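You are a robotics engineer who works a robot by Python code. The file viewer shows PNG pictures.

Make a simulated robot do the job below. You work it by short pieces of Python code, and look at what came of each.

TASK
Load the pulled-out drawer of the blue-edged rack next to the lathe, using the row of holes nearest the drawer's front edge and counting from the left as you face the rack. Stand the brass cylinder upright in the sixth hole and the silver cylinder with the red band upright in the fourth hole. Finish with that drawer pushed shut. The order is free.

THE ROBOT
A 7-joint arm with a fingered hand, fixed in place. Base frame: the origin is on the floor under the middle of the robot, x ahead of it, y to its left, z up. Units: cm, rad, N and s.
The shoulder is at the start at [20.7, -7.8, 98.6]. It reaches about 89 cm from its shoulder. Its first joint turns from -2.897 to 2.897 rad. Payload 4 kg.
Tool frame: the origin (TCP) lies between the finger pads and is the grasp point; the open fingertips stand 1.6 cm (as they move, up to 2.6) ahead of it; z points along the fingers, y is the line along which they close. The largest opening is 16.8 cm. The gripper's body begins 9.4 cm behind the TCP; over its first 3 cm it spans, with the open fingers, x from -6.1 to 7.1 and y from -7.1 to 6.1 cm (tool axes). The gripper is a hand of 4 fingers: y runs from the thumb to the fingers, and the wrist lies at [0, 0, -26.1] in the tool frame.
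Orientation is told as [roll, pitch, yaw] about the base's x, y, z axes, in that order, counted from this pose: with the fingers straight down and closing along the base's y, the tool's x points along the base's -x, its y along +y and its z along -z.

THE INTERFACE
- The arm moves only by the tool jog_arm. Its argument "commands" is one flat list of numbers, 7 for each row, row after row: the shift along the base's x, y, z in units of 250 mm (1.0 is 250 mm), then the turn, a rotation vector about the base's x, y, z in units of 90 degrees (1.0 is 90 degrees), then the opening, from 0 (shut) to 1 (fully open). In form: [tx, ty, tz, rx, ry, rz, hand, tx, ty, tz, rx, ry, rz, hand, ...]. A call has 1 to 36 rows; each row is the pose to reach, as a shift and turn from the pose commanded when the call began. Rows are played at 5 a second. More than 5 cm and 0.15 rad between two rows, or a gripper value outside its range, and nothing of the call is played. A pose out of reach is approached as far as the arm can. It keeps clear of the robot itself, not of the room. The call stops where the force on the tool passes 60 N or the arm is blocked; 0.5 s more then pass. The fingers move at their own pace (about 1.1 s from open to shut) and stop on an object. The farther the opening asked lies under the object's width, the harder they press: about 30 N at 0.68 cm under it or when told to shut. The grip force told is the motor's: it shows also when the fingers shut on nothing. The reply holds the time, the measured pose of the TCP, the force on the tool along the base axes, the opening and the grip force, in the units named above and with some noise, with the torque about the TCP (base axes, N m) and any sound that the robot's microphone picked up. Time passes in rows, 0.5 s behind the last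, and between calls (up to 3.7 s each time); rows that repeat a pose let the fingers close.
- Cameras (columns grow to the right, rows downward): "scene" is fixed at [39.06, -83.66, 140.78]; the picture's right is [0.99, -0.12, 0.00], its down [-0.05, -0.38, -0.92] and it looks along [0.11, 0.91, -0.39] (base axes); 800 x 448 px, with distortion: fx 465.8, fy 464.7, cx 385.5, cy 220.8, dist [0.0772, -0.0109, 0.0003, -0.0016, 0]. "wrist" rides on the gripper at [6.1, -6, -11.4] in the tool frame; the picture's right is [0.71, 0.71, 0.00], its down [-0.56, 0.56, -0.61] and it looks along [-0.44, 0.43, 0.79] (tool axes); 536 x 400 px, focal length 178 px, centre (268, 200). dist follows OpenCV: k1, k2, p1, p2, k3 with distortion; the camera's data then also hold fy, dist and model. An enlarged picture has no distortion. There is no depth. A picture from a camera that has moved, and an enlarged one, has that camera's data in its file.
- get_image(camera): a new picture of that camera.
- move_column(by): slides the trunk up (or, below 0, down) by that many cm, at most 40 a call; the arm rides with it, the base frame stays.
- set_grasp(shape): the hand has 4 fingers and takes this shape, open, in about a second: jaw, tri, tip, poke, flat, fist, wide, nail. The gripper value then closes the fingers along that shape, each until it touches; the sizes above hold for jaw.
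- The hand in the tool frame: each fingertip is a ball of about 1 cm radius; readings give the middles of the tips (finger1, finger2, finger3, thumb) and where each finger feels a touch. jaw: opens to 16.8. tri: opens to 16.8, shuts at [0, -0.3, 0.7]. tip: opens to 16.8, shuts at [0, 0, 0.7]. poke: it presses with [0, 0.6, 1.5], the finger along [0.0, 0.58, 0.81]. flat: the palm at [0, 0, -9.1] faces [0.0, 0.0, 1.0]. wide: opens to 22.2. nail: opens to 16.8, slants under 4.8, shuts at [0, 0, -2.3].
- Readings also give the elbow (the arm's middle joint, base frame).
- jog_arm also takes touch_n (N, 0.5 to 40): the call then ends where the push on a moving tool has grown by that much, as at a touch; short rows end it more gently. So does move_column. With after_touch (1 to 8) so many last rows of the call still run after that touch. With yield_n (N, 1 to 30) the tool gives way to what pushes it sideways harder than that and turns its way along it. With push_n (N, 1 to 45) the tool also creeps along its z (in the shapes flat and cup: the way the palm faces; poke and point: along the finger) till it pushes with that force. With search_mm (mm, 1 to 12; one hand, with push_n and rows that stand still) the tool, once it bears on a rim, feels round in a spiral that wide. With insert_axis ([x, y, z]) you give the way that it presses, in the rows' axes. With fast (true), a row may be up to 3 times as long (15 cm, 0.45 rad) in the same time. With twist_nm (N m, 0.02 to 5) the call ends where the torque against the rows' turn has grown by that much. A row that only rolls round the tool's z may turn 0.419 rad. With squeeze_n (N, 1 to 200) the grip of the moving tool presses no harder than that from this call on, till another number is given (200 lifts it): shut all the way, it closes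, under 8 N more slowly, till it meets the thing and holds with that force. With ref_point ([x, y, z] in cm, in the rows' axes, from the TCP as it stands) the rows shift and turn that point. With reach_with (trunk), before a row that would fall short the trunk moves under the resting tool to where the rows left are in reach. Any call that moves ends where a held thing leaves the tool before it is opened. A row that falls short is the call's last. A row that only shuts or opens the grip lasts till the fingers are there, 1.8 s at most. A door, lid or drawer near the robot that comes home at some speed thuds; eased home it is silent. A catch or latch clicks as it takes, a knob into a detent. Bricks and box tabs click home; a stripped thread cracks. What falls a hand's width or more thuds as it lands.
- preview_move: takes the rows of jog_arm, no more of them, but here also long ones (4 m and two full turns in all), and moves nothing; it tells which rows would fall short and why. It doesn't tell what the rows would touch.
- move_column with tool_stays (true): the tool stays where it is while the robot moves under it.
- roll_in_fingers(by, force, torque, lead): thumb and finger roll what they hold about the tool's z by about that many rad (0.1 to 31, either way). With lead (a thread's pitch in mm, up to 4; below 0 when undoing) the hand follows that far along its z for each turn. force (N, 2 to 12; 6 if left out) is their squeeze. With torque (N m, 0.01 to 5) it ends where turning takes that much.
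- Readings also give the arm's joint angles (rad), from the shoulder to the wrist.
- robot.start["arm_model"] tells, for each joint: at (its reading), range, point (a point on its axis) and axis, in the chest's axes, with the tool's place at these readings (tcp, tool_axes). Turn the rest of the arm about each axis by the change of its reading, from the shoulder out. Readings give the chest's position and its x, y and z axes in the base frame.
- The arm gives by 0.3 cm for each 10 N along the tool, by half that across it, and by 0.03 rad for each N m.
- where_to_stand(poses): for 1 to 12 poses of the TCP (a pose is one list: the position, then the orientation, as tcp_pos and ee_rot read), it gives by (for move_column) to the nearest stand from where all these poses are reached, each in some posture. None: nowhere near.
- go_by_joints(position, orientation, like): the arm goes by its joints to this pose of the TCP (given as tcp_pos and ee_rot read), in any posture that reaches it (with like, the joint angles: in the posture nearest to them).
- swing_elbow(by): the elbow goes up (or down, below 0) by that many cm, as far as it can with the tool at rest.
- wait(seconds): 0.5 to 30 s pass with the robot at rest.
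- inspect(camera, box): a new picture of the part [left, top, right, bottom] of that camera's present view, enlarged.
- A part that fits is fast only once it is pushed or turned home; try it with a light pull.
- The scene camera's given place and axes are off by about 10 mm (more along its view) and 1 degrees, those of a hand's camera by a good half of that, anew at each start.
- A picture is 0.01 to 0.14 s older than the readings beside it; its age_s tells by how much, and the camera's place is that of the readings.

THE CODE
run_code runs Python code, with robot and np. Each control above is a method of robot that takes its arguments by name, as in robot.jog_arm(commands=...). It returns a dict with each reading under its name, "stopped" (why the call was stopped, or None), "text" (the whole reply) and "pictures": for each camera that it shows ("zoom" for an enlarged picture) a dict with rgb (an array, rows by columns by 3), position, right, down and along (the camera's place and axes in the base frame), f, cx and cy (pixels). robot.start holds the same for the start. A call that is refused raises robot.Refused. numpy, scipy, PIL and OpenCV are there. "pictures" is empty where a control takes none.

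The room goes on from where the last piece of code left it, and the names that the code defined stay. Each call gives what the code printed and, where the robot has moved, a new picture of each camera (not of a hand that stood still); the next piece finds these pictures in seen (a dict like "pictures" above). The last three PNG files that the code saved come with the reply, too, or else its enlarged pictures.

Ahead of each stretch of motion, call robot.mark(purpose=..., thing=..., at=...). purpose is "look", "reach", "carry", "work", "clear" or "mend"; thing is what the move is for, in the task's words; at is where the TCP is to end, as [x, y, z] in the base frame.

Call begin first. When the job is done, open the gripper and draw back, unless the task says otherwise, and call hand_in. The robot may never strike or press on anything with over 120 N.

Request:
begin()

```text
The code runs in /workdir/runs/start0.
time_s: 0.0
tcp_pos: [45.07, -7.54, 122.45]
ee_rot: [0.001, -0.001, -0.001]
contact_force: [-0.9, -0.4, -0.2]
torque: [0.02, 0.0, 0.0]
gripper_width: 16.78
grip_force: 0.0
shape: jaw
fingertips: [[9.34, -0.02, 0.66], [0.0, 9.24, 0.68], [-9.26, 0.04, 0.68], [0.01, -9.27, 0.67]]
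joint angles: [0.487, -0.501, -0.136, 1.265, 0.0, 2.011, -1.557]
elbow: [20.71, -7.73, 133.07]
trunk travel left (down, up): [-55.0, 4.0]
chest position: [0.01, -0.02, 106.53]
chest axes: [[1.0, -0.0004, 0.0], [0.0004, 1.0, 0.0], [0.0, 0.0, 1.0]]
at 0 s; pictures: scene, wrist
```

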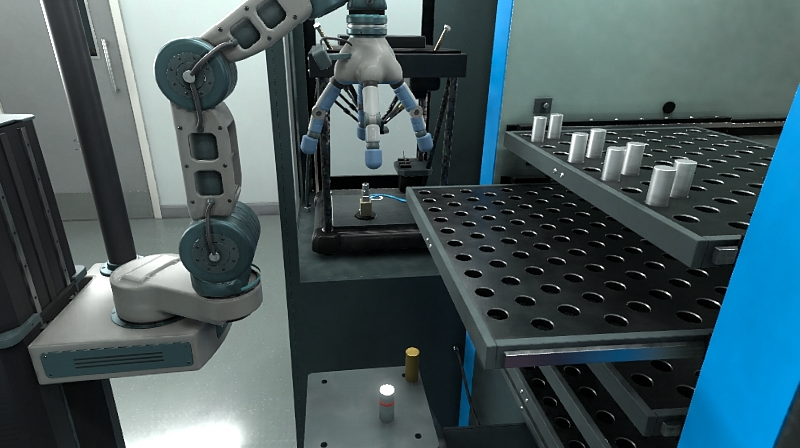

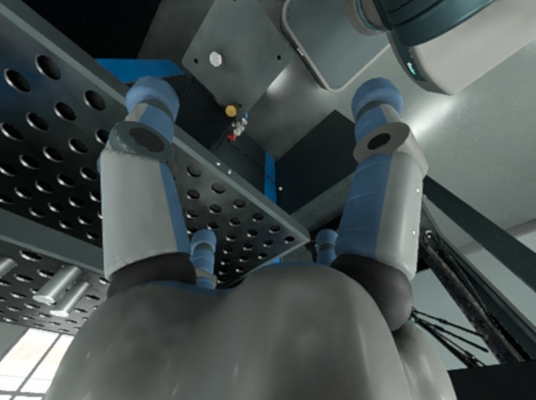

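```python
import numpy as np, cv2
from PIL import Image
print(robot.start.keys())
for k,v in robot.start.items():
    if k not in('pictures','text'): print(k,v)
for c,p in robot.start['pictures'].items():
    print(c,{k:v for k,v in p.items() if k!='rgb'})
def save(p,name):
    Image.fromarray(p['rgb']).save(name)
z1=robot.inspect(camera='scene',box=[300,320,460,448])['pictures']
print(z1.keys())
z1=z1['zoom']
print({k:v for k,v in z1.items() if k!='rgb'}, z1['rgb'].shape)
save(z1,'z1.png')
z2=robot.inspect(camera='scene',box=[390,160,750,400])['pictures']['zoom']
save(z2,'z2.png')
print({k:v for k,v in z2.items() if k!='rgb'}, z2['rgb'].shape)
```

```text
dict_keys(['stopped', 'text', 'time_s', 'tcp_pos', 'ee_rot', 'contact_force', 'torque', 'gripper_width', 'grip_force', 'shape', 'fingertips', 'joint angles', 'elbow', 'trunk travel left (down, up)', 'chest position', 'chest axes', 'pictures', 'arm_model'])
stopped None
time_s 0.0
tcp_pos [45.07, -7.54, 122.45]
ee_rot [0.001, -0.001, -0.001]
contact_force [-0.9, -0.4, -0.2]
torque [0.02, 0.0, 0.0]
gripper_width 16.78
grip_force 0.0
shape jaw
fingertips [[9.34, -0.02, 0.66], [0.0, 9.24, 0.68], [-9.26, 0.04, 0.68], [0.01, -9.27, 0.67]]
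joint angles [0.487, -0.501, -0.136, 1.265, 0.0, 2.011, -1.557]
elbow [20.71, -7.73, 133.07]
trunk travel left (down, up) [-55.0, 4.0]
chest position [0.01, -0.02, 106.53]
chest axes [[1.0, -0.0004, 0.0], [0.0004, 1.0, 0.0], [0.0, 0.0, 1.0]]
arm_model {'at': [0.4866, -0.50108, -0.13579, 1.26536, 0.00035, 2.00992, -1.55631], 'range': [[-2.86234, 2.86234], [-2.35619, 2.35619], [-1.46608, 2.05949], [0.03491, 2.56563], [-1.46608, 1.46608], [-2.00713, 2.00713], [-3.00197, 3.00197]], 'point': [[6.0, 0.0, -15.97], [20.67, -7.76, -7.97], [20.67, -7.76, 0.01], [20.68, -7.76, 26.48], [38.27, -7.51, 38.76], [45.04, -7.41, 41.96], [45.06, -7.41, 34.96]], 'axis': [[0.0, 0.0, -1.0], [0.0, 0.0, -1.0], [-0.0146, 0.9999, 0.0], [-0.0146, 0.9999, 0.0], [0.427, 0.0063, -0.9042], [-0.0143, 0.9999, 0.0002], [0.002, 0.0002, -1.0]], 'slides': [False, False, False, False, False, False, False], 'tcp': [45.09, -7.41, 15.88], 'tool_axes': [[-1.0, 0.0003, -0.002], [0.0003, 1.0, 0.0002], [0.002, 0.0002, -1.0]]}
scene {'position': array([ 39.06, -83.66, 140.78]), 'right': array([ 0.9922, -0.1245,  0.    ]), 'down': array([-0.0482, -0.3841, -0.922 ]), 'along': array([ 0.1148,  0.9149, -0.3871]), 'f': 465.8, 'cx': 385.5, 'cy': 220.8, 'fy': 464.7, 'dist': array([ 0.0772, -0.0109,  0.0003, -0.0016,  0.    ]), 'model': 'radial', 'age_s': 0.029}
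wrist {'position': array([ 39.  , -13.49, 133.75]), 'right': array([-7.056e-01,  7.086e-01, -3.000e-04]), 'down': array([0.5583, 0.5562, 0.6155]), 'along': array([ 0.4363,  0.4342, -0.7882]), 'f': 177.8, 'cx': 268.0, 'cy': 200.0, 'age_s': 0.029}
dict_keys(['zoom'])
{'position': array([ 39.06, -83.66, 140.78]), 'right': array([ 0.9922, -0.1245,  0.    ]), 'down': array([-0.0482, -0.3841, -0.922 ]), 'along': array([ 0.1148,  0.9149, -0.3871]), 'f': 1669.3, 'cx': 419.0, 'cy': -354.2, 'age_s': 0.029} (448, 800, 3)
{'position': array([ 39.06, -83.66, 140.78]), 'right': array([ 0.9922, -0.1245,  0.    ]), 'down': array([-0.0482, -0.3841, -0.922 ]), 'along': array([ 0.1148,  0.9149, -0.3871]), 'f': 874.7, 'cx': 65.8, 'cy': 114.3, 'age_s': 0.029} (448, 800, 3)
at 0 s; pictures: z1.png, z2.png
```

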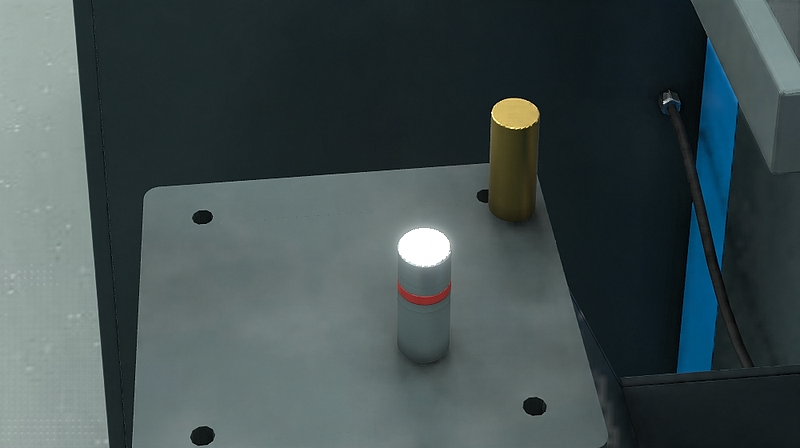

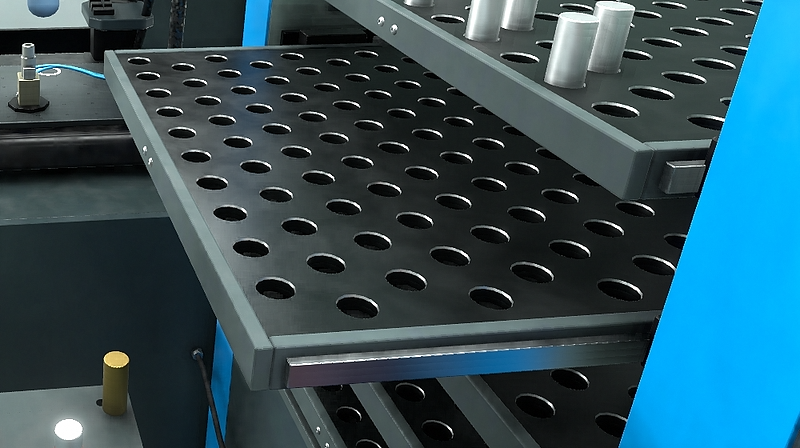

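```python
z3=robot.inspect(camera='scene',box=[395,175,535,255])['pictures']['zoom']; save(z3,'z3.png')
z4=robot.inspect(camera='scene',box=[410,240,650,380])['pictures']['zoom']; save(z4,'z4.png')
w0=robot.get_image(camera='wrist')['pictures']['wrist']
w1=robot.inspect(camera='wrist',box=[0,0,340,300])['pictures']['zoom']; save(w1,'w1.png')
for z in (z3,z4,w1): print({k:v for k,v in z.items() if k!='rgb'}, z['rgb'].shape)
```

```text
{'position': array([ 39.06, -83.66, 140.78]), 'right': array([ 0.9922, -0.1245,  0.    ]), 'down': array([-0.0482, -0.3841, -0.922 ]), 'along': array([ 0.1148,  0.9149, -0.3871]), 'f': 2601.4, 'cx': -41.6, 'cy': 256.4, 'age_s': 0.029} (448, 800, 3)
{'position': array([ 39.06, -83.66, 140.78]), 'right': array([ 0.9922, -0.1245,  0.    ]), 'down': array([-0.0482, -0.3841, -0.922 ]), 'along': array([ 0.1148,  0.9149, -0.3871]), 'f': 1497.4, 'cx': -55.9, 'cy': -60.7, 'age_s': 0.029} (448, 800, 3)
{'position': array([ 39.  , -13.49, 133.75]), 'right': array([-7.056e-01,  7.086e-01, -3.000e-04]), 'down': array([0.5583, 0.5562, 0.6155]), 'along': array([ 0.4363,  0.4342, -0.7882]), 'f': 237.1, 'cx': 357.3, 'cy': 266.7, 'age_s': 0.029} (400, 536, 3)
at 0 s; pictures: z3.png, z4.png, w1.png
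```

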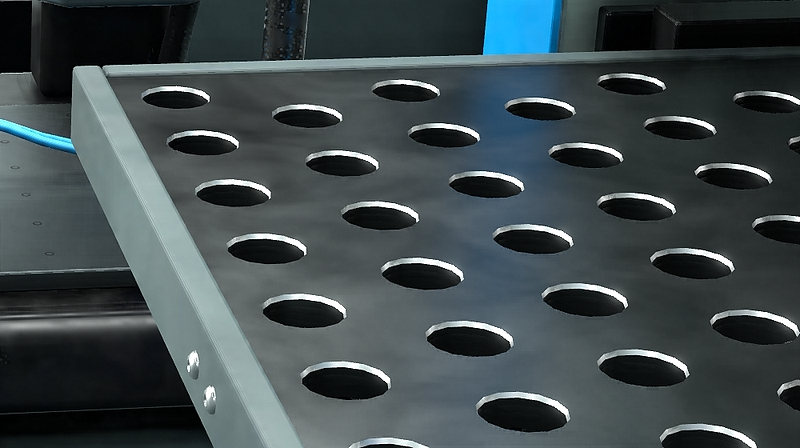

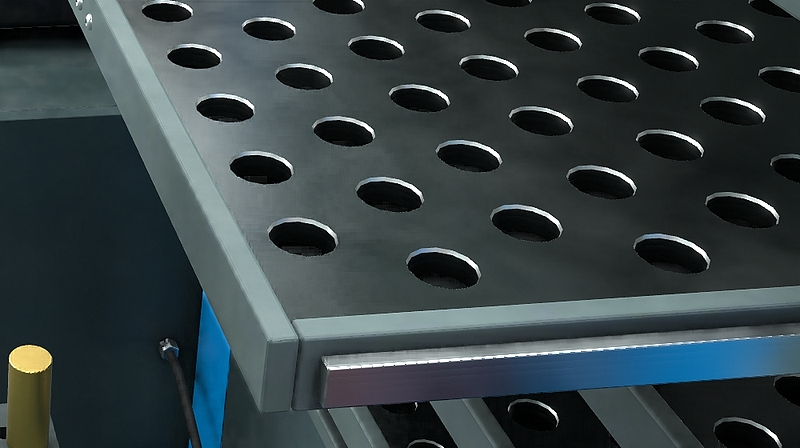

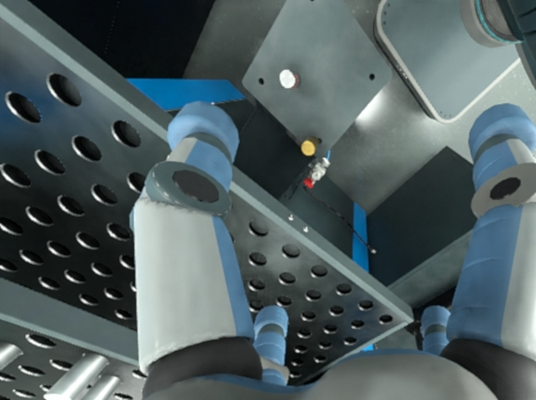

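```python
def ray(p,u,v):
    if 'dist' in p and p.get('dist') is not None:
        K=np.array([[p['f'],0,p['cx']],[0,p.get('fy',p['f']),p['cy']],[0,0,1]])
        x,y=cv2.undistortPoints(np.array([[[u,v]]],float),K,np.array(p['dist']))[0,0]
    else:
        x=(u-p['cx'])/p['f']; y=(v-p['cy'])/p['f']
    d=np.array(p['along'])+x*np.array(p['right'])+y*np.array(p['down'])
    return np.array(p['position'],float), d/np.linalg.norm(d)
def tri(*obs):
    A=np.zeros((3,3));b=np.zeros(3);rs=[]
    for p,u,v in obs:
        o,d=ray(p,u,v); M=np.eye(3)-np.outer(d,d); A+=M;b+=M@o; rs.append((o,M))
    X=np.linalg.solve(A,b)
    return X,[round(float(np.linalg.norm(M@(X-o))),2) for o,M in rs]
def onz(p,u,v,z):
    o,d=ray(p,u,v); return o+d*(z-o[2])/d[2]
def proj(p,X):
    d=np.array(X)-np.array(p['position']); z=d@p['along']
    return np.array([p['cx']+p['f']*(d@p['right'])/z,p['cy']+p['f']*(d@p['down'])/z])
np.set_printoptions(precision=2,suppress=True)
S={1:(139,61),2:(148,76),3:(159,93),4:(170,112),5:(182,133),6:(196,156),7:(212,183),8:(230,213),9:(251,248),10:(275,288)}
W={1:(385,319),2:(366,305),3:(344,290),4:(319,271),5:(290,250),6:(259,228),9:(126,134),10:(64,90)}
for k in W: print(k,*tri((z2,*S[k]),(w1,*W[k])))
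print('silver',*tri((z1,424,246),(w1,288,78)))
print('brass',*tri((z1,515,113),(w1,308,148)))
wz1=robot.inspect(camera='wrist',box=[170,20,280,150])['pictures']['zoom']; save(wz1,'wz1.png')
wz2=robot.inspect(camera='wrist',box=[175,150,325,270])['pictures']['zoom']; save(wz2,'wz2.png')
wz3=robot.inspect(camera='wrist',box=[0,40,150,150])['pictures']['zoom']; save(wz3,'wz3.png')
for z in (wz1,wz2,wz3): print({k:v for k,v in z.items() if k in('f','cx','cy')}, z['rgb'].shape)
```

```text
1 [ 60.    14.32 105.61] [0.34, 0.34]
2 [ 59.99   9.26 105.52] [0.38, 0.38]
3 [ 60.14   4.17 105.39] [0.37, 0.37]
4 [ 60.02  -1.3  105.35] [0.44, 0.44]
5 [ 59.92  -6.79 105.38] [0.44, 0.44]
6 [ 59.98 -11.86 105.27] [0.44, 0.44]
9 [ 60.04 -27.97 105.1 ] [0.4, 0.4]
10 [ 60.04 -33.34 105.07] [0.4, 0.4]
silver [ 46.91 -21.94  83.64] [0.14, 0.14]
brass [ 52.92 -13.1   83.87] [0.11, 0.11]
{'f': 547.1, 'cx': 400.3, 'cy': 553.8} (400, 536, 3)
{'f': 592.7, 'cx': 328.0, 'cy': 166.7} (400, 536, 3)
{'f': 635.4, 'cx': 957.7, 'cy': 575.2} (400, 536, 3)
at 0 s; pictures: wz1.png, wz2.png, wz3.png
```

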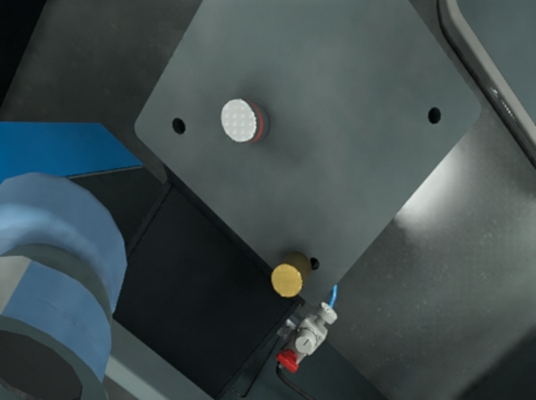

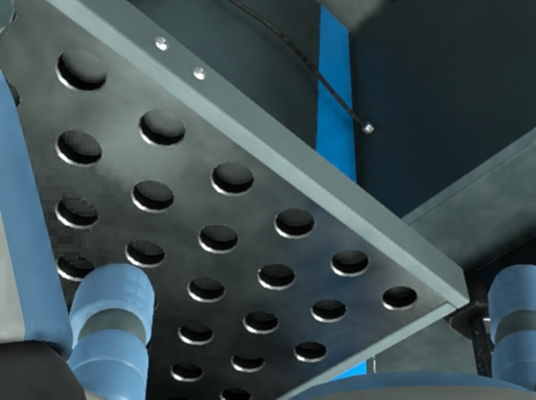

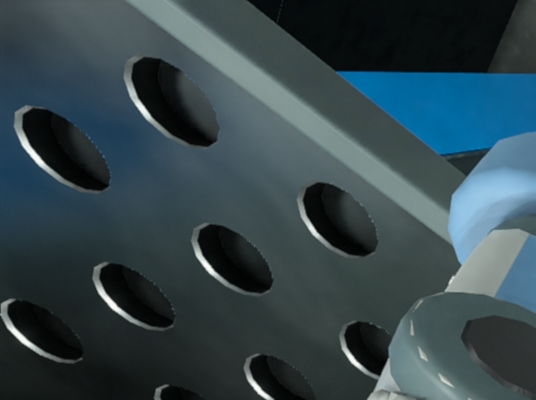

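```python
z5=robot.inspect(camera='scene',box=[270,0,470,180])['pictures']['zoom']; save(z5,'z5.png')
z6=robot.inspect(camera='scene',box=[480,90,800,290])['pictures']['zoom']; save(z6,'z6.png')
z7=robot.inspect(camera='scene',box=[440,310,720,448])['pictures']['zoom']; save(z7,'z7.png')
for z in (z5,z6,z7): print({k:v for k,v in z.items() if k in('f','cx','cy')}, z['rgb'].shape)
print('far front corner top', tri((z3,88,67),(wz2,462,305)))
print('screw far', tri((z3,192,363),(wz2,199,73)), 'screw near',tri((z3,209,399),(wz2,162,44)))
for n,(u,v) in dict(tl=(267,343),tr=(297,341)).items(): print(n,onz(z4,u,v,105.6))
```

```text
{'f': 1177.8, 'cx': 438.4, 'cy': 550.6} (448, 800, 3)
{'f': 1047.9, 'cx': -101.5, 'cy': 292.5} (448, 800, 3)
{'f': 1380.6, 'cx': -159.2, 'cy': -217.2} (448, 800, 3)
far front corner top (array([ 57.02,  18.11, 105.82]), [0.33, 0.33])
screw far (array([ 56.24,  -6.98, 103.93]), [0.3, 0.3]) screw near (array([ 56.27,  -9.52, 103.83]), [0.29, 0.29])
tl [ 56.54 -40.24 105.6 ]
tr [ 57.68 -40.27 105.6 ]
at 0 s; pictures: z5.png, z6.png, z7.png
```

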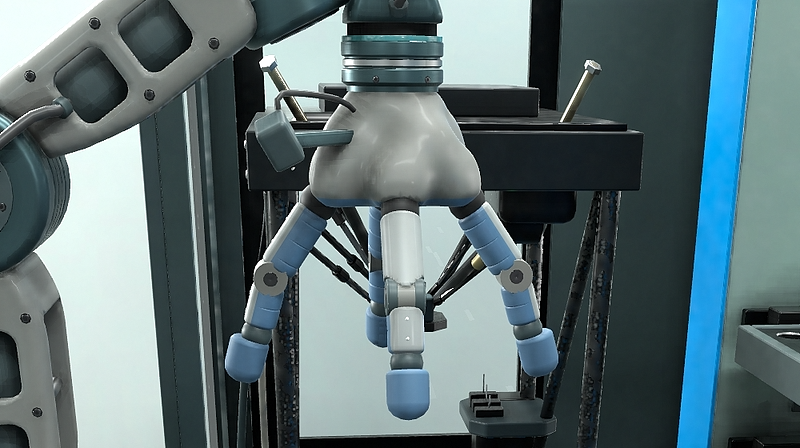

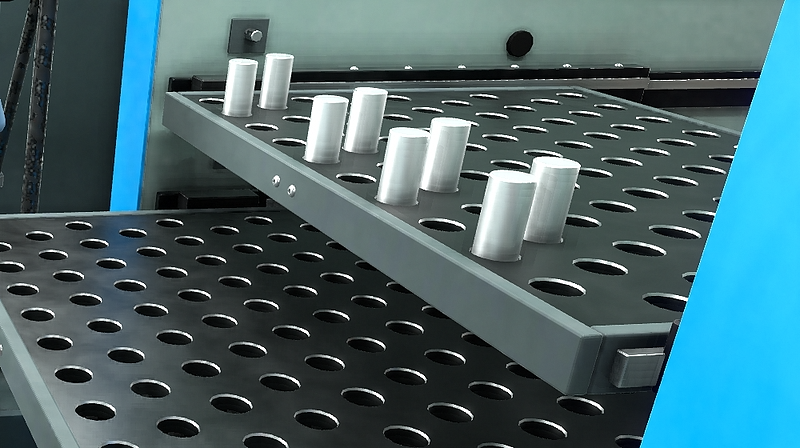

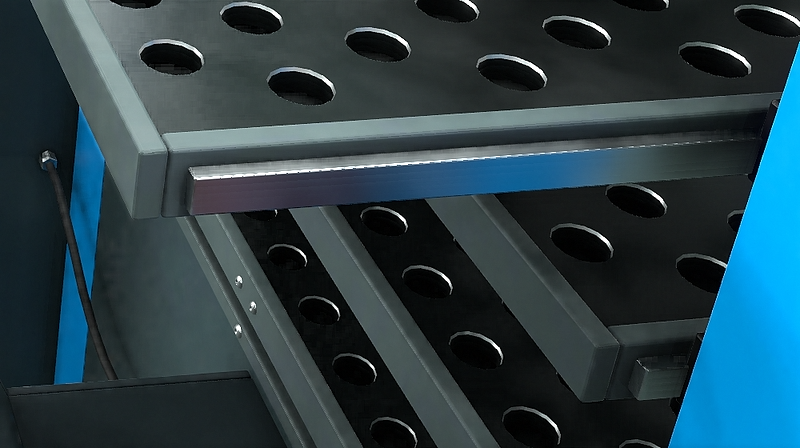

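```python
def ony(p,u,v,y):
    o,d=ray(p,u,v); return o+d*(y-o[1])/d[1]
def onx(p,u,v,x):
    o,d=ray(p,u,v); return o+d*(x-o[0])/d[0]
print('open drawer near corner top/bot',ony(z7,139,153,-40.2),ony(z7,134,218,-40.2))
print('upper near corner top/bot',ony(z6,582,335,-40.2),ony(z6,567,394,-40.2))
print('upper far corner top/bot',ony(z6,166,93,18.3),ony(z6,163,125,18.3))
print('lower near corner top/bot',ony(z7,593,347,-40.2),ony(z7,580,402,-40.2))
print('upper cyl top, base',ony(z6,512,176,-28),ony(z6,497,254,-28))
# cylinders
print('silver top',ony(z1,424,246,-21.94),'bottom',ony(z1,423.5,346,-21.94), 'dia',ony(z1,451,246,-21.94)-ony(z1,398,246,-21.94))
print('brass top',ony(z1,515,113,-13.1),'bottom',ony(z1,511.5,207,-13.1),'dia',ony(z1,539.5,113,-13.1)-ony(z1,490.5,113,-13.1))
print('hole4 dia',onz(z3,306,248,105.35)-onz(z3,227,248,105.35),'hole6',onz(z3,391,380,105.3)-onz(z3,301,380,105.3))
print('hand', [ony(z5,u,v,-7.5) for u,v in [(312,190),(482,190),(345,92),(441,92),(341,45),(443,45),(246,358),(538,352)]])
for u,v in [(146,188),(540,163),(608,445)]: print('plate',onz(z1,u,v,77))
za=robot.inspect(camera='scene',box=[355,340,435,430])['pictures']['zoom']; save(za,'za.png')
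zb=robot.inspect(camera='scene',box=[415,205,505,265])['pictures']['zoom']; save(zb,'zb.png')
for z in (za,zb): print({k:v for k,v in z.items() if k in('f','cx','cy')}, z['rgb'].shape)
```

```text
open drawer near corner top/bot [ 56.56 -40.2  105.66] [ 56.63 -40.2  102.4 ]
upper near corner top/bot [ 79.43 -40.2  118.23] [ 79.52 -40.2  114.84]
upper far corner top/bot [ 79.29  18.3  118.22] [ 79.3   18.3  114.91]
lower near corner top/bot [ 79.09 -40.2   92.67] [ 79.21 -40.2   89.31]
upper cyl top, base [ 83.17 -28.   122.88] [ 83.39 -28.   117.86]
silver top [ 47.04 -21.94  83.66] bottom [ 47.03 -21.94  77.39] dia [ 2.55  0.   -0.29]
brass top [ 53.02 -13.1   83.9 ] bottom [ 52.97 -13.1   77.63] dia [ 2.63  0.   -0.26]
hole4 dia [ 2.78 -0.35  0.  ] hole6 [ 2.83 -0.35  0.  ]
hand [array([ 40.74,  -7.5 , 133.15]), array([ 51.38,  -7.5 , 133.01]), array([ 42.95,  -7.5 , 138.79]), array([ 48.78,  -7.5 , 138.77]), array([ 42.79,  -7.5 , 141.39]), array([ 48.89,  -7.5 , 141.39]), array([ 36.05,  -7.5 , 122.75]), array([ 55.31,  -7.5 , 122.58])]
plate [33.2  -8.37 77.  ]
plate [55.35 -9.06 77.  ]
plate [ 54.77 -28.47  77.  ]
{'f': 2378.2, 'cx': 351.4, 'cy': -606.8} (448, 800, 3)
{'f': 3472.1, 'cx': -153.9, 'cy': 118.1} (448, 800, 3)
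at 0 s; pictures: za.png, zb.png
```

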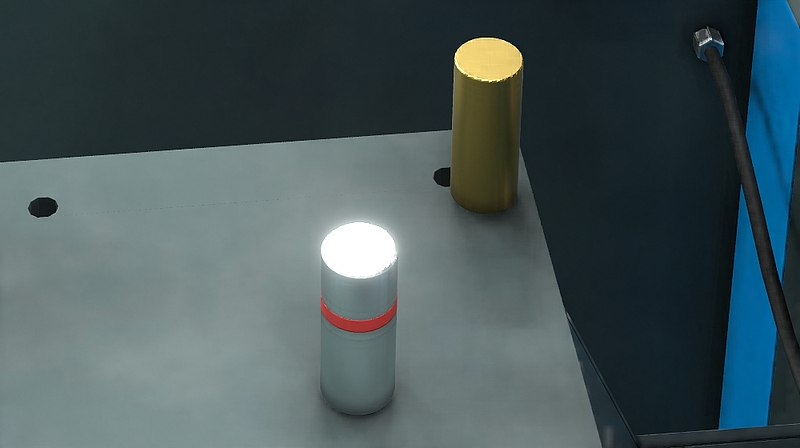

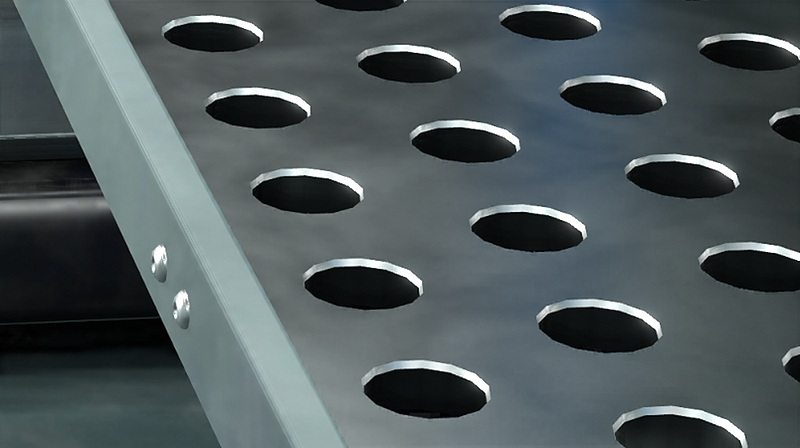

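```python
from scipy import ndimage as ndi, optimize as opt
from scipy.spatial.transform import Rotation as Rot
def projN(p,X):
    d=np.atleast_2d(X)-np.array(p['position']); z=d@np.array(p['along'])
    return np.c_[p['cx']+p['f']*(d@np.array(p['right']))/z,p['cy']+p['f']*(d@np.array(p['down']))/z]
ph=np.linspace(0,2*np.pi,72,endpoint=False)
def circ(C,r): return np.array(C)+r*np.c_[np.cos(ph),np.sin(ph),0*ph]
def fit_hole(p,C,r=1.39,rng=8):
    g=np.log(ndi.gaussian_filter(p['rgb'].astype(float).mean(2),0.8)+12)
    P=projN(p,circ(C,r)); c=projN(p,C)[0]
    T=np.roll(P,-1,0)-np.roll(P,1,0); N=np.c_[T[:,1],-T[:,0]]; N/=np.linalg.norm(N,axis=1)[:,None]
    if np.mean(np.sum(N*(P-c),1))<0: N=-N
    away=np.array(C)[:2]-np.array(p['position'])[:2]; away/=np.linalg.norm(away)
    s=np.cos(ph)*away[0]+np.sin(ph)*away[1]
    w=np.where(s>0.15,1,np.where(s<-0.15,-1,0))
    def sc(q):
        Q=c+(P-c)*q[2]+q[:2]
        a=ndi.map_coordinates(g,(Q-1.3*N)[:,::-1].T,order=1,mode='nearest'); b=ndi.map_coordinates(g,(Q+1.3*N)[:,::-1].T,order=1,mode='nearest')
        return -np.mean(np.tanh(w*(a-b)/0.5))
    best=min(((sc(np.array([a,b,1.])),a,b) for a in np.arange(-rng,rng+.1,1) for b in np.arange(-rng,rng+.1,1)))
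    o=opt.minimize(sc,[best[1],best[2],1.],method='Nelder-Mead',options=dict(initial_simplex=np.array([best[1],best[2],1.])+np.array([[0,0,0],[.7,0,0],[0,.7,0],[0,0,.03]])))
    return c+o.x[:2],o.x[2],-o.fun,c+(P-c)*o.x[2]+o.x[:2]
def draw(p,curves,name,scale=1):
    im=np.ascontiguousarray(p['rgb'].copy())
    if scale!=1: im=cv2.resize(im,None,fx=scale,fy=scale,interpolation=cv2.INTER_CUBIC)
    for Q in curves:
        for q in np.atleast_2d(Q): cv2.circle(im,(int(round((q[0]+.5)*scale-.5)),int(round((q[1]+.5)*scale-.5))),1,(255,0,0),-1)
    Image.fromarray(im).save(name)
OBS=[]  # (kind, picture, key, uv)
def addholes(kind,p,lst,name=None,rng=5):
    cur=[]
    for key,(u,v) in lst.items():
        C=onz(p,u,v,105.3); c,s,q,Q=fit_hole(p,C,rng=rng); cur.append(Q[::3])
        print(key,c,round(s,3),round(q,2),end=' | ')
        OBS.append((kind,p,('h',)+key,c))
    print()
    if name: draw(p,cur,name,2 if kind=='w' else 1)
# key=(row, index); row 1 is staggered (index k lies between k and k+1 of row 0)
addholes('s',z3,{(0,1):(176,97),(0,2):(203,142),(0,3):(233,192),(0,4):(267,248),(0,5):(304,310),(0,6):(346,380),(1,1):(307,116),(1,2):(342,163),(1,3):(380,215),(1,4):(422,273),(1,5):(469,338),(1,6):(523,411),(2,1):(406,90),(2,2):(444,135),(2,3):(486,184),(2,4):(533,239),(2,5):(585,300),(2,6):(643,368),(4,1):(631,84),(4,3):(733,176)},'f1.png')
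addholes('s',z4,{(0,7):(194,56),(0,8):(225,108),(0,9):(261,167),(0,10):(303,236),(1,7):(304,76),(1,8):(344,131),(1,9):(390,194),(1,10):(443,268),(2,8):(419,98),(2,9):(469,156),(2,10):(526,222),(4,10):(742,210),(3,10):(672,253),(4,8):(607,89)})
addholes('w',wz2,{(0,1):(399,298),(0,2):(350,263),(0,3):(294,223),(0,4):(232,178),(0,5):(161,127),(0,6):(81,69),(1,1):(328,311),(1,2):(276,276),(1,3):(218,238),(1,4):(152,196),(1,5):(79,147),(2,1):(310,351),(2,2):(261,322),(2,3):(206,289),(2,4):(144,253)},'f2.png')
addholes('w',wz3,{(0,10):(171,101),(0,9):(338,219),(1,10):(62,149),(1,9):(232,259),(2,10):(134,296),(3,10):(41,331)},'f3.png')
```

```text
(0, 1) [174.5   96.85] 0.993 0.8 | (0, 2) [201.99 142.28] 1.0 0.82 | (0, 3) [232.1  192.34] 1.003 0.79 | (0, 4) [265.53 247.87] 1.002 0.82 | (0, 5) [302.84 309.85] 1.0 0.81 | (0, 6) [344.87 379.55] 1.006 0.8 | (1, 1) [306.26 115.41] 0.988 0.81 | (1, 2) [340.71 162.7 ] 0.995 0.81 | (1, 3) [378.83 214.78] 1.0 0.79 | (1, 4) [421.12 272.91] 1.004 0.82 | (1, 5) [468.63 337.8 ] 1.0 0.82 | (1, 6) [521.93 410.93] 1.004 0.81 | (2, 1) [404.59  90.1 ] 0.99 0.8 | (2, 2) [443.02 134.63] 0.989 0.81 | (2, 3) [485.12 183.84] 0.993 0.8 | (2, 4) [531.69 238.34] 0.998 0.79 | (2, 5) [583.73 299.11] 0.999 0.79 | (2, 6) [642.11 367.12] 1.002 0.8 | (4, 1) [630.    83.61] 0.978 0.79 | (4, 3) [732.73 175.54] 0.971 0.74 | 
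(0, 7) [193.59  55.36] 1.002 0.72 | (0, 8) [224.73 106.98] 1.0 0.74 | (0, 9) [260.53 166.52] 1.0 0.7 | (0, 10) [301.97 235.72] 1.013 0.74 | (1, 7) [303.03  75.9 ] 1.006 0.78 | (1, 8) [343.05 130.28] 0.996 0.84 | (1, 9) [388.83 193.47] 1.004 0.83 | (1, 10) [442.93 267.07] 1.003 0.8 | (2, 8) [418.65  97.4 ] 0.996 0.82 | (2, 9) [468.15 155.08] 0.996 0.84 | (2, 10) [525.68 221.98] 1.003 0.8 | (4, 10) [741.71 209.03] 0.993 0.85 | (3, 10) [671.17 252.51] 1.002 0.79 | (4, 8) [606.91  88.11] 0.986 0.8 | 
(0, 1) [399.51 298.9 ] 0.976 0.59 | (0, 2) [349.92 263.63] 0.973 0.61 | (0, 3) [294.46 224.22] 0.975 0.55 | (0, 4) [231.97 180.04] 0.978 0.47 | (0, 5) [161.18 130.25] 0.981 0.21 | (0, 6) [80.11 73.53] 0.96 0.23 | (1, 1) [328.78 311.27] 0.965 0.64 | (1, 2) [276.35 277.33] 0.973 0.68 | (1, 3) [218.02 239.57] 0.979 0.6 | (1, 4) [152.23 197.24] 0.98 0.61 | (1, 5) [ 78.23 149.33] 0.978 0.51 | (2, 1) [310.52 352.36] 0.964 0.72 | (2, 2) [260.97 322.96] 0.966 0.69 | (2, 3) [205.94 290.52] 0.966 0.63 | (2, 4) [144.73 254.23] 0.97 0.59 | 
(0, 10) [171.43 103.26] 0.967 0.49 | (0, 9) [337.24 221.17] 0.966 0.53 | (1, 10) [ 62.08 150.99] 0.967 0.64 | (1, 9) [231.65 260.51] 0.965 0.72 | (2, 10) [133.31 297.3 ] 0.966 0.72 | (3, 10) [ 41.65 331.86] 0.959 0.69 |
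at 0 s; pictures: f1.png, f2.png, f3.png
```

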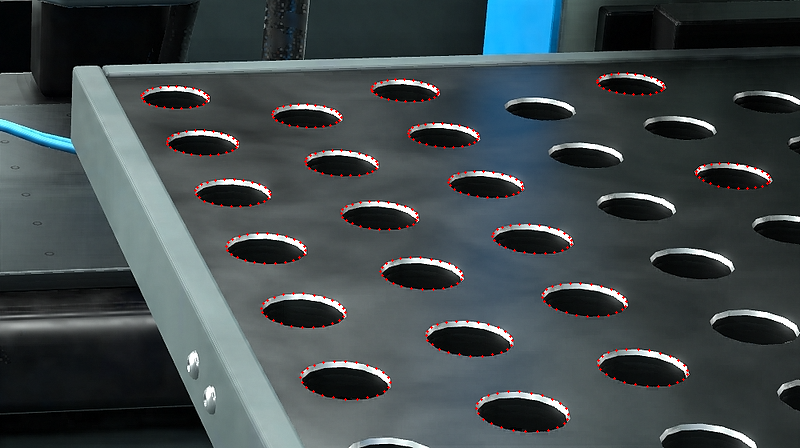

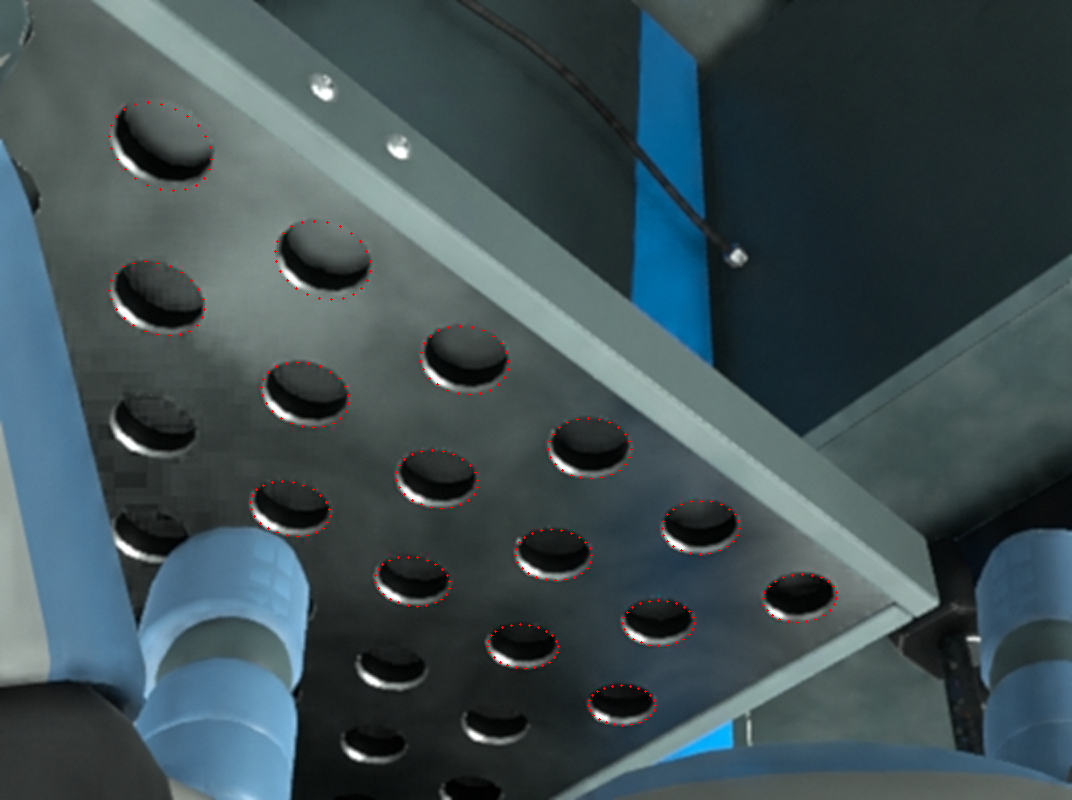

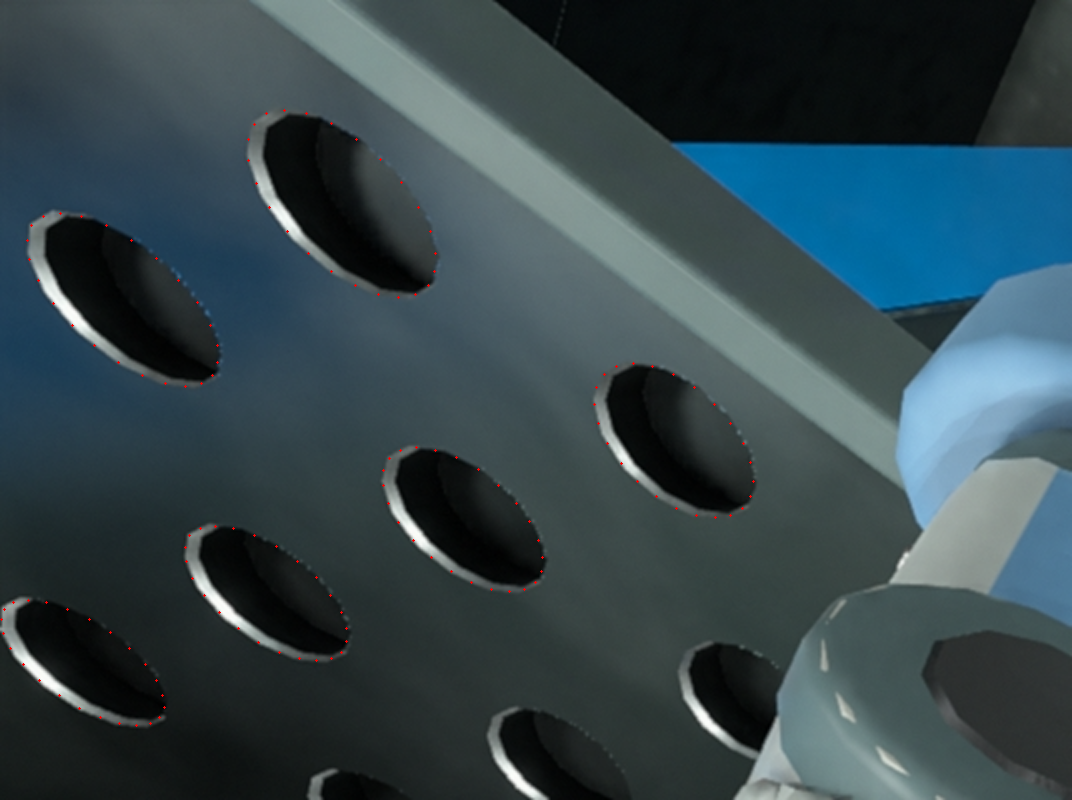

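```python
OBS=[o for o in OBS if not (o[0]=='w' and o[2] in (('h',0,5),('h',0,6)))]
OBS+= [('s',za,('p','silver'),np.array([358.3,249.5])),('s',za,('p','brass'),np.array([488,59])),
       ('w',wz1,('p','silver'),np.array([238.5,120.])),('w',wz1,('p','brass'),np.array([287,280.5])),
       ('s',z3,('p','sc1'),np.array([191.5,363])),('s',z3,('p','sc2'),np.array([208.5,399])),
       ('w',wz2,('p','sc1'),np.array([199,73.5])),('w',wz2,('p','sc2'),np.array([161.5,43.5]))]
def toolR(r):
    return Rot.from_euler('xyz',r['ee_rot']).as_matrix()@np.diag([-1.,1,-1])
def tool2base(r,v): return np.array(r['tcp_pos'])+toolR(r)@np.array(v,float)
st=robot.start
# known points on the hand: (picture, point, uv, sigma_u, sigma_v in cm)
KN=[('s',z5,tool2base(st,[0,0,-18.0]),(392,62),0.05,1.5),
    ('s',z5,tool2base(st,[0,-9.27,0.5]),(408,400),0.08,0.25),
    ('s',z5,tool2base(st,[9.34,0,0.5]),(245,364),0.2,0.25),
    ('s',z5,tool2base(st,[-9.26,0,0.5]),(539,358),0.2,0.25)]
PN=['silver','brass','sc1','sc2']
def corr(kind,p,x):
    q=x[0:6] if kind=='s' else x[6:12]
    B=np.c_[p['right'],p['down'],p['along']]; U,_,Vt=np.linalg.svd(B); B=U@Vt
    B2=B@Rot.from_rotvec(np.radians(q[3:])).as_matrix()
    o={k:p[k] for k in ('f','cx','cy','rgb','fy','dist') if k in p}
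    o.update(position=np.array(p['position'])+B@q[:3],right=B2[:,0],down=B2[:,1],along=B2[:,2]); return o
def hole(x,row,k):
    x0,y0,z0,yaw,py,px=x[12:18]; a=row*px; b=-(k-5+0.5*(row%2))*py; c,s=np.cos(np.radians(yaw)),np.sin(np.radians(yaw))
    return np.array([x0+c*a-s*b,y0+s*a+c*b,z0])
def pt(x,key):
    if key[0]=='h': return hole(x,key[1],key[2])
    i=PN.index(key[1]); return x[18+3*i:21+3*i]
def res(x):
    r=[x[0:3]/np.array([.7,.7,1.2]),x[3:6]/0.8,x[6:9]/0.45,x[9:12]/0.5]
    for kind,p,key,uv in OBS:
        c=corr(kind,p,x); X=pt(x,key); d=(X-c['position'])@c['along']
        sig=(0.03 if kind=='s' else 0.06)
        r.append((projN(c,X)[0]-uv)*d/p['f']/sig)
    for kind,p,X,uv,su,sv in KN:
        c=corr(kind,p,x); d=(X-c['position'])@c['along']
        r.append((projN(c,X)[0]-np.array(uv))*d/p['f']/np.array([su,sv]))
    r.append([(x[20]-x[23])/0.3,(x[26]-x[29])/0.02])
    return np.concatenate(r)
def solve(x0):
    o=opt.least_squares(res,x0,loss='soft_l1'); x=o.x
    cov=np.linalg.inv(o.jac.T@o.jac); sd=np.sqrt(np.diag(cov))
    print('cost',o.cost,len(o.fun),'max',np.abs(o.fun).max())
    print('scene',x[:6],sd[:6]);print('wrist',x[6:12],sd[6:12]);print('grid',x[12:18],sd[12:18])
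    for i,n in enumerate(PN): print(n,x[18+3*i:21+3*i],sd[18+3*i:21+3*i])
    print('h4',hole(x,0,4),'h6',hole(x,0,6))
    return x
X=solve(np.r_[np.zeros(12),60,-6.7,105.3,0,5.3,4.6,46.9,-21.9,83.6,52.9,-13.1,83.9,56.2,-7,103.9,56.2,-9.5,103.9])
print(res(X)[-10:])
```

```text
cost 4.866718022718885 144 max 2.3216309944780607
scene [-0.59  0.25  2.79  0.29  0.04 -0.64] [0.43 0.23 1.12 0.04 0.32 0.14]
wrist [ 0.12  0.16 -0.54 -0.04 -0.06 -0.32] [0.38 0.29 0.37 0.12 0.23 0.28]
grid [ 59.32  -6.71 106.13  -0.1    5.26   4.67] [0.28 0.6  0.4  0.34 0.09 0.08]
silver [ 46.78 -21.98  85.19] [0.12 0.51 0.73]
brass [ 52.53 -13.19  85.29] [0.18 0.55 0.73]
sc1 [ 55.69  -7.07 104.58] [0.23 0.6  0.42]
sc2 [ 55.68  -9.69 104.58] [0.22 0.58 0.42]
h4 [ 59.33  -1.45 106.13] h6 [ 59.31 -11.96 106.13]
[ 0.17 -0.68 -0.2  -0.15  0.05 -0.1  -0.68  0.04 -0.32  0.18]
at 0 s; pictures: none, as the robot has not moved
```

```python
from scipy.interpolate import PchipInterpolator, CubicSpline
last=robot.start
CMD=dict(p=np.array(last['tcp_pos'],float),R=Rot.from_euler('xyz',last['ee_rot']))
def sync(r=None):
    r=r or last
    CMD['p']=np.array(r['tcp_pos'],float); CMD['R']=Rot.from_euler('xyz',r['ee_rot'])
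def rows_of(poses):
    out=[]
    for p,R,h in poses:
        out+=list((np.array(p)-CMD['p'])/25)+list((R*CMD['R'].inv()).as_rotvec()/(np.pi/2))+[float(h)]
    return [float(v) for v in out]
def path(wps,n,R1=None,h=None,hfun=None,rfun=None):
    P=np.vstack([CMD['p']]+[np.array(w,float) for w in wps])
    s=np.r_[0,np.cumsum(np.linalg.norm(np.diff(P,axis=0),axis=1))]; s/=s[-1]
    f=PchipInterpolator(s,P) if len(P)>2 else (lambda u:P[0]+(P[1]-P[0])*u)
    t=np.arange(1,n+1)/n; u=0.75*(0.5-0.5*np.cos(np.pi*t))+0.25*t
    R0=CMD['R']; rv=((R1*R0.inv()).as_rotvec() if R1 is not None else np.zeros(3))
    return [(f(a),Rot.from_rotvec(rv*(rfun(a) if rfun else a))*R0,(hfun(a) if hfun else h)) for a in u]
def show(r):
    print({k:v for k,v in r.items() if k not in('pictures','text','chest axes')})
def go(poses,**kw):
    global last
    r=robot.jog_arm(commands=rows_of(poses),**kw); last=r
    if r['stopped'] or 'push_n' in kw or 'yield_n' in kw: sync(r)
    else: CMD['p']=np.array(poses[-1][0],float); CMD['R']=poses[-1][1]
    print(r['text']); return r
R0=Rot.identity()
pp=path([[46.0,-19,106],[46.8,-22,92]],13,R1=R0,h=0.38)
print(np.array([p[0] for p in pp]))
print(robot.preview_move(commands=rows_of(pp+[([46.8,-22,83],R0,.38),([46.8,-22,100],R0,.38),([48,-15,114],R0,.38),([59.4,-1.4,114],R0,.38),([59.4,-1.4,108],R0,.38)]))['text'])
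```

```text
[[ 45.11  -8.34 121.69]
 [ 45.19  -9.67 120.37]
 [ 45.29 -11.4  118.5 ]
 [ 45.43 -13.38 116.12]
 [ 45.59 -15.39 113.31]
 [ 45.76 -17.22 110.18]
 [ 45.95 -18.69 106.87]
 [ 46.14 -19.79 103.53]
 [ 46.33 -20.69 100.29]
 [ 46.49 -21.33  97.34]
 [ 46.63 -21.73  94.89]
 [ 46.74 -21.92  93.08]
 [ 46.8  -22.    92.  ]]
every row is in reach
fingertips at the last pose, as now bent (base frame): [[50.1, -1.3, 107.3], [59.4, 8.0, 107.3], [68.7, -1.3, 107.3], [59.4, -10.6, 107.3]]
at 0 s; pictures: scene, wrist
```

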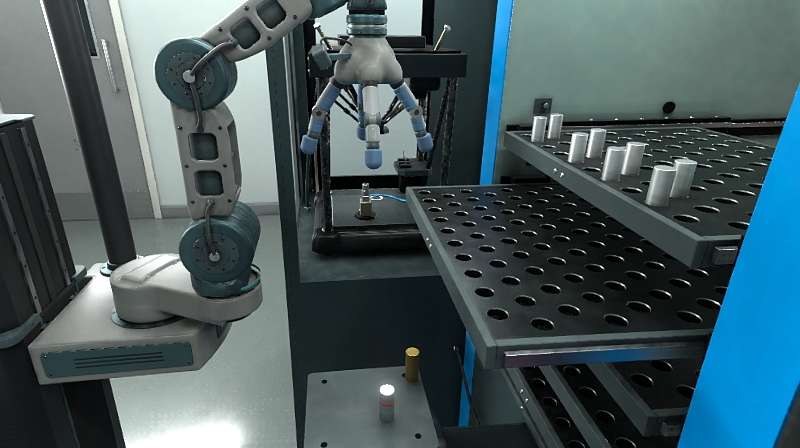

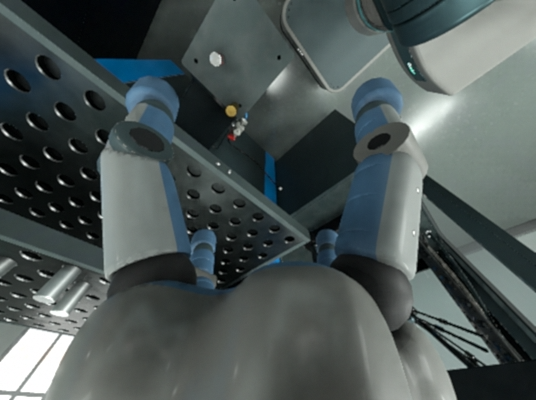

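```python
robot.mark(purpose='reach',thing='silver cylinder with the red band',at=[46.8,-22,83])
pp=path([[46.0,-19,106],[46.8,-22,91]],13,R1=R0,h=0.38)
r=go(pp)
```

```text
time_s: 3.0
tcp_pos: [46.68, -21.87, 91.01]
ee_rot: [0.002, 0.0, -0.001]
contact_force: [0.3, 0.6, 0.3]
torque: [-0.01, 0.0, 0.01]
gripper_width: 6.31
grip_force: 0.0
shape: jaw
fingertips: [[4.16, -0.04, 0.72], [-0.06, 4.1, 0.65], [-4.11, 0.04, 0.75], [0.06, -4.13, 0.68]]
joint angles: [0.826, -0.508, 0.112, 2.136, -0.002, 0.894, -1.887]
elbow: [23.54, -14.17, 132.25]
joints allow a turn about the tool's z of: [5.236, -1.222]
trunk travel left (down, up): [-55.0, 4.0]
chest position: [0.02, -0.04, 106.53]
chest axes: [[1.0, 0.0, -0.0002], [0.0, 1.0, 0.0002], [0.0002, -0.0002, 1.0]]
at 3 s; pictures: scene, wrist
```

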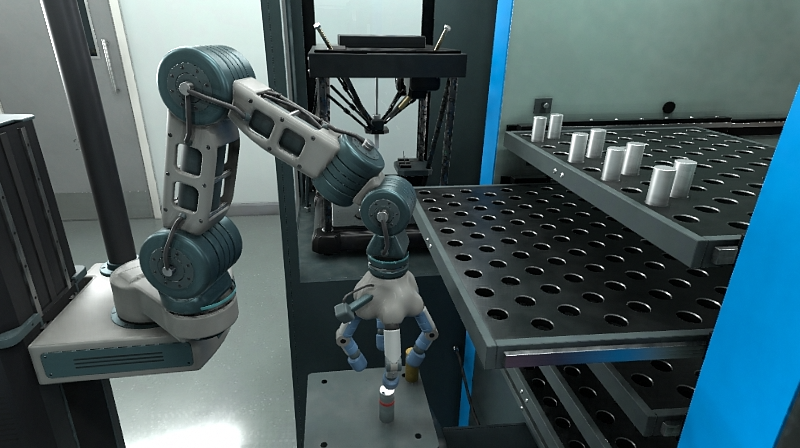

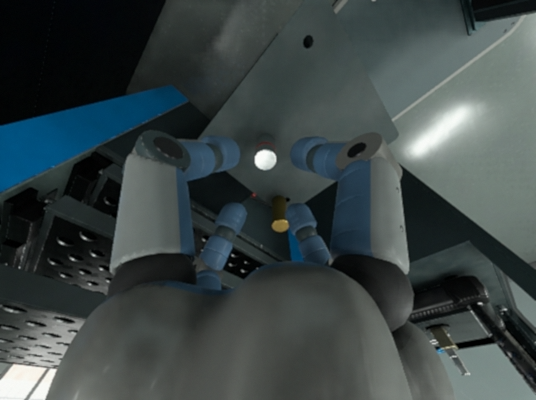

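```python
r1=last
def zoom(cam,box,name=None):
    z=robot.inspect(camera=cam,box=box)['pictures']['zoom']
    if name: save(z,name)
    return z
wb=zoom('wrist',[205,120,345,240],'wb.png')
sb=zoom('scene',[320,310,450,430],'sb.png')
sc_=zoom('scene',[320,170,460,330],'sc.png')
for k in ('silver','brass'):
    print(k,projN(corr('w',wb,X),pt(X,('p',k))),projN(corr('s',sb,X),pt(X,('p',k))))
print(projN(corr('s',sc_,X),[tool2base(r1,[0,0,-18]),tool2base(r1,[0,0,-26.1])]),sc_['f'])
print(projN(corr('s',sb,X),[tool2base(r1,t) for t in r1['fingertips']]))
```

```text
silver [[239.99 147.26]] [[406.63 299.91]]
brass [[289.93 366.05]] [[503.48 157.85]]
[[394.18 245.99]
 [396.31  97.92]] 1305.3
[[305.86 209.95]
 [395.33 138.87]
 [502.25 195.14]
 [416.56 270.5 ]]
at 3 s; pictures: wb.png, sb.png, sc.png
```

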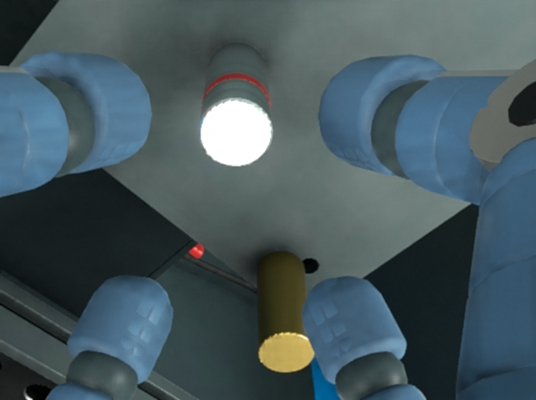

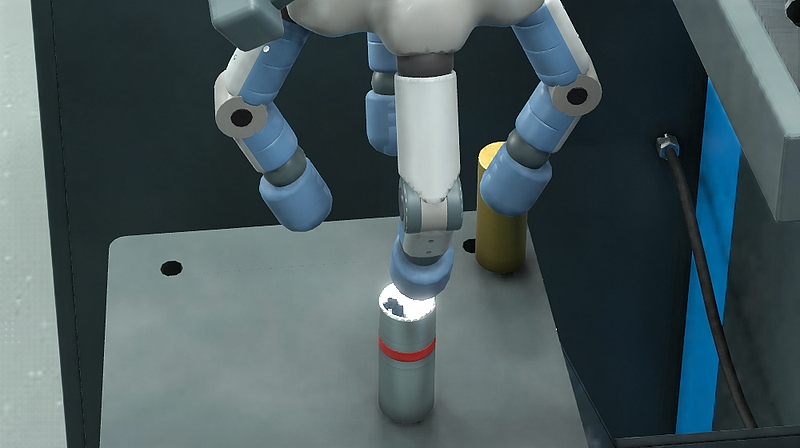

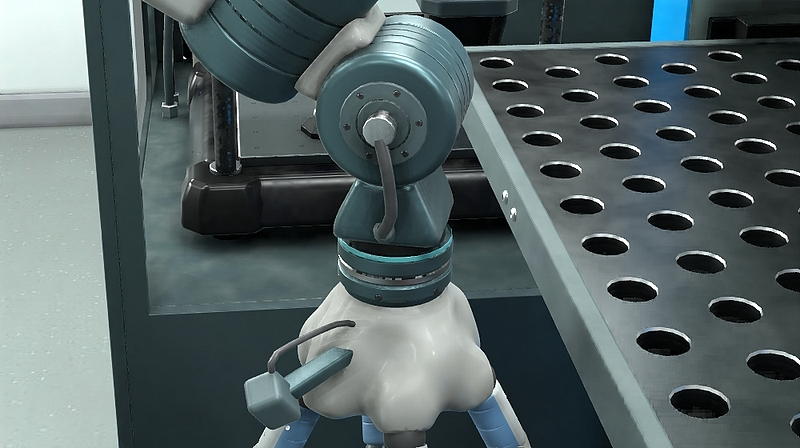

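```python
def fit_top(p,uv,z,r=1.26,rng=4):
    C=onz(p,*uv,z)
    g=np.log(ndi.gaussian_filter(p['rgb'].astype(float).mean(2),0.8)+12)
    P=projN(p,circ(C,r)); c=projN(p,C)[0]
    T=np.roll(P,-1,0)-np.roll(P,1,0); N=np.c_[T[:,1],-T[:,0]]; N/=np.linalg.norm(N,axis=1)[:,None]
    if np.mean(np.sum(N*(P-c),1))<0: N=-N
    def sc(q):
        Q=c+(P-c)*q[2]+q[:2]
        a=ndi.map_coordinates(g,(Q-1.5*N)[:,::-1].T,order=1,mode='nearest'); b=ndi.map_coordinates(g,(Q+1.5*N)[:,::-1].T,order=1,mode='nearest')
        return -np.mean(np.tanh((a-b)/0.8))
    best=min(((sc(np.array([a,b,s])),a,b,s) for a in np.arange(-rng,rng+.1,1) for b in np.arange(-rng,rng+.1,1) for s in (.95,1,1.05)))
    o=opt.minimize(sc,best[1:],method='Nelder-Mead',options=dict(initial_simplex=np.array(best[1:])+np.array([[0,0,0],[.7,0,0],[0,.7,0],[0,0,.03]])))
    return c+o.x[:2],o.x[2],-o.fun
OBS=[o for o in OBS if o[2] not in (('p','silver'),('p','brass'))]
for kind,p,k,uv in [('s',za,'silver',(358.3,249.5)),('s',za,'brass',(488,59)),('w',wz1,'silver',(238.5,120)),('w',wz1,'brass',(287,280.5)),('w',wb,'silver',(236,131.5)),('w',wb,'brass',(286.5,352))]:
    c,s,q=fit_top(p,uv,84.3); print(kind,k,c,s,q); OBS.append((kind,p,('p',k),c))
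PN+=['ph1']
OBS+=[('s',za,('p','ph1'),np.array([447,176.5])),('w',wz1,('p','ph1'),np.array([313.5,263.5])),('w',wb,('p','ph1'),np.array([309.5,265]))]
KN+=[('s',sc_,tool2base(r1,[0,0,-18.0]),(394.5,250),0.05,1.5)]
X=solve(np.r_[X,51.5,-11.5,78])
print(res(X)[-32:])
```

```text
s silver [358.73 249.68] 1.0100528263033386 0.3483883820674627
s brass [487.97  58.76] 1.0022059306686768 0.8833898383564548
w silver [238.4  120.55] 0.9622391808201959 0.702423678750739
w brass [286.22 280.57] 1.0066083219121442 0.8342290584448305
w silver [235.56 133.11] 0.9414318015104112 0.6147369164515872
w brass [285.83 352.62] 0.9757195891941975 0.7407625664803356
cost 6.397632394552906 156 max 1.4632031146669888
scene [-0.93  0.43  1.68  0.29  0.32 -0.51] [0.24 0.17 0.61 0.04 0.19 0.07]
wrist [ 0.31  0.36 -0.64  0.01 -0.2  -0.04] [0.37 0.3  0.42 0.1  0.18 0.14]
grid [ 59.62  -6.49 105.77  -0.41   5.35   4.75] [0.09 0.61 0.22 0.2  0.01 0.01]
silver [ 46.78 -21.97  84.44] [0.09 0.6  0.24]
brass [ 52.66 -13.09  84.59] [0.1  0.61 0.24]
sc1 [ 55.93  -6.84 104.2 ] [0.09 0.61 0.22]
sc2 [ 55.9   -9.51 104.2 ] [0.09 0.61 0.22]
ph1 [ 51.46 -12.16  78.57] [0.1  0.61 0.25]
h4 [ 59.66  -1.14 105.77] h6 [ 59.58 -11.84 105.77]
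[-0.03 -0.44 -0.15 -0.05  0.13 -0.02 -0.36  0.26  0.27 -0.14  0.06 -0.15
 -0.07 -0.07 -0.34  0.18  0.14  0.06 -0.58  0.71 -0.08 -0.5   0.09 -0.28
  0.66 -0.04 -1.46  0.02 -0.02 -0.32 -0.5   0.18]
at 3 s; pictures: none, as the robot has not moved
```

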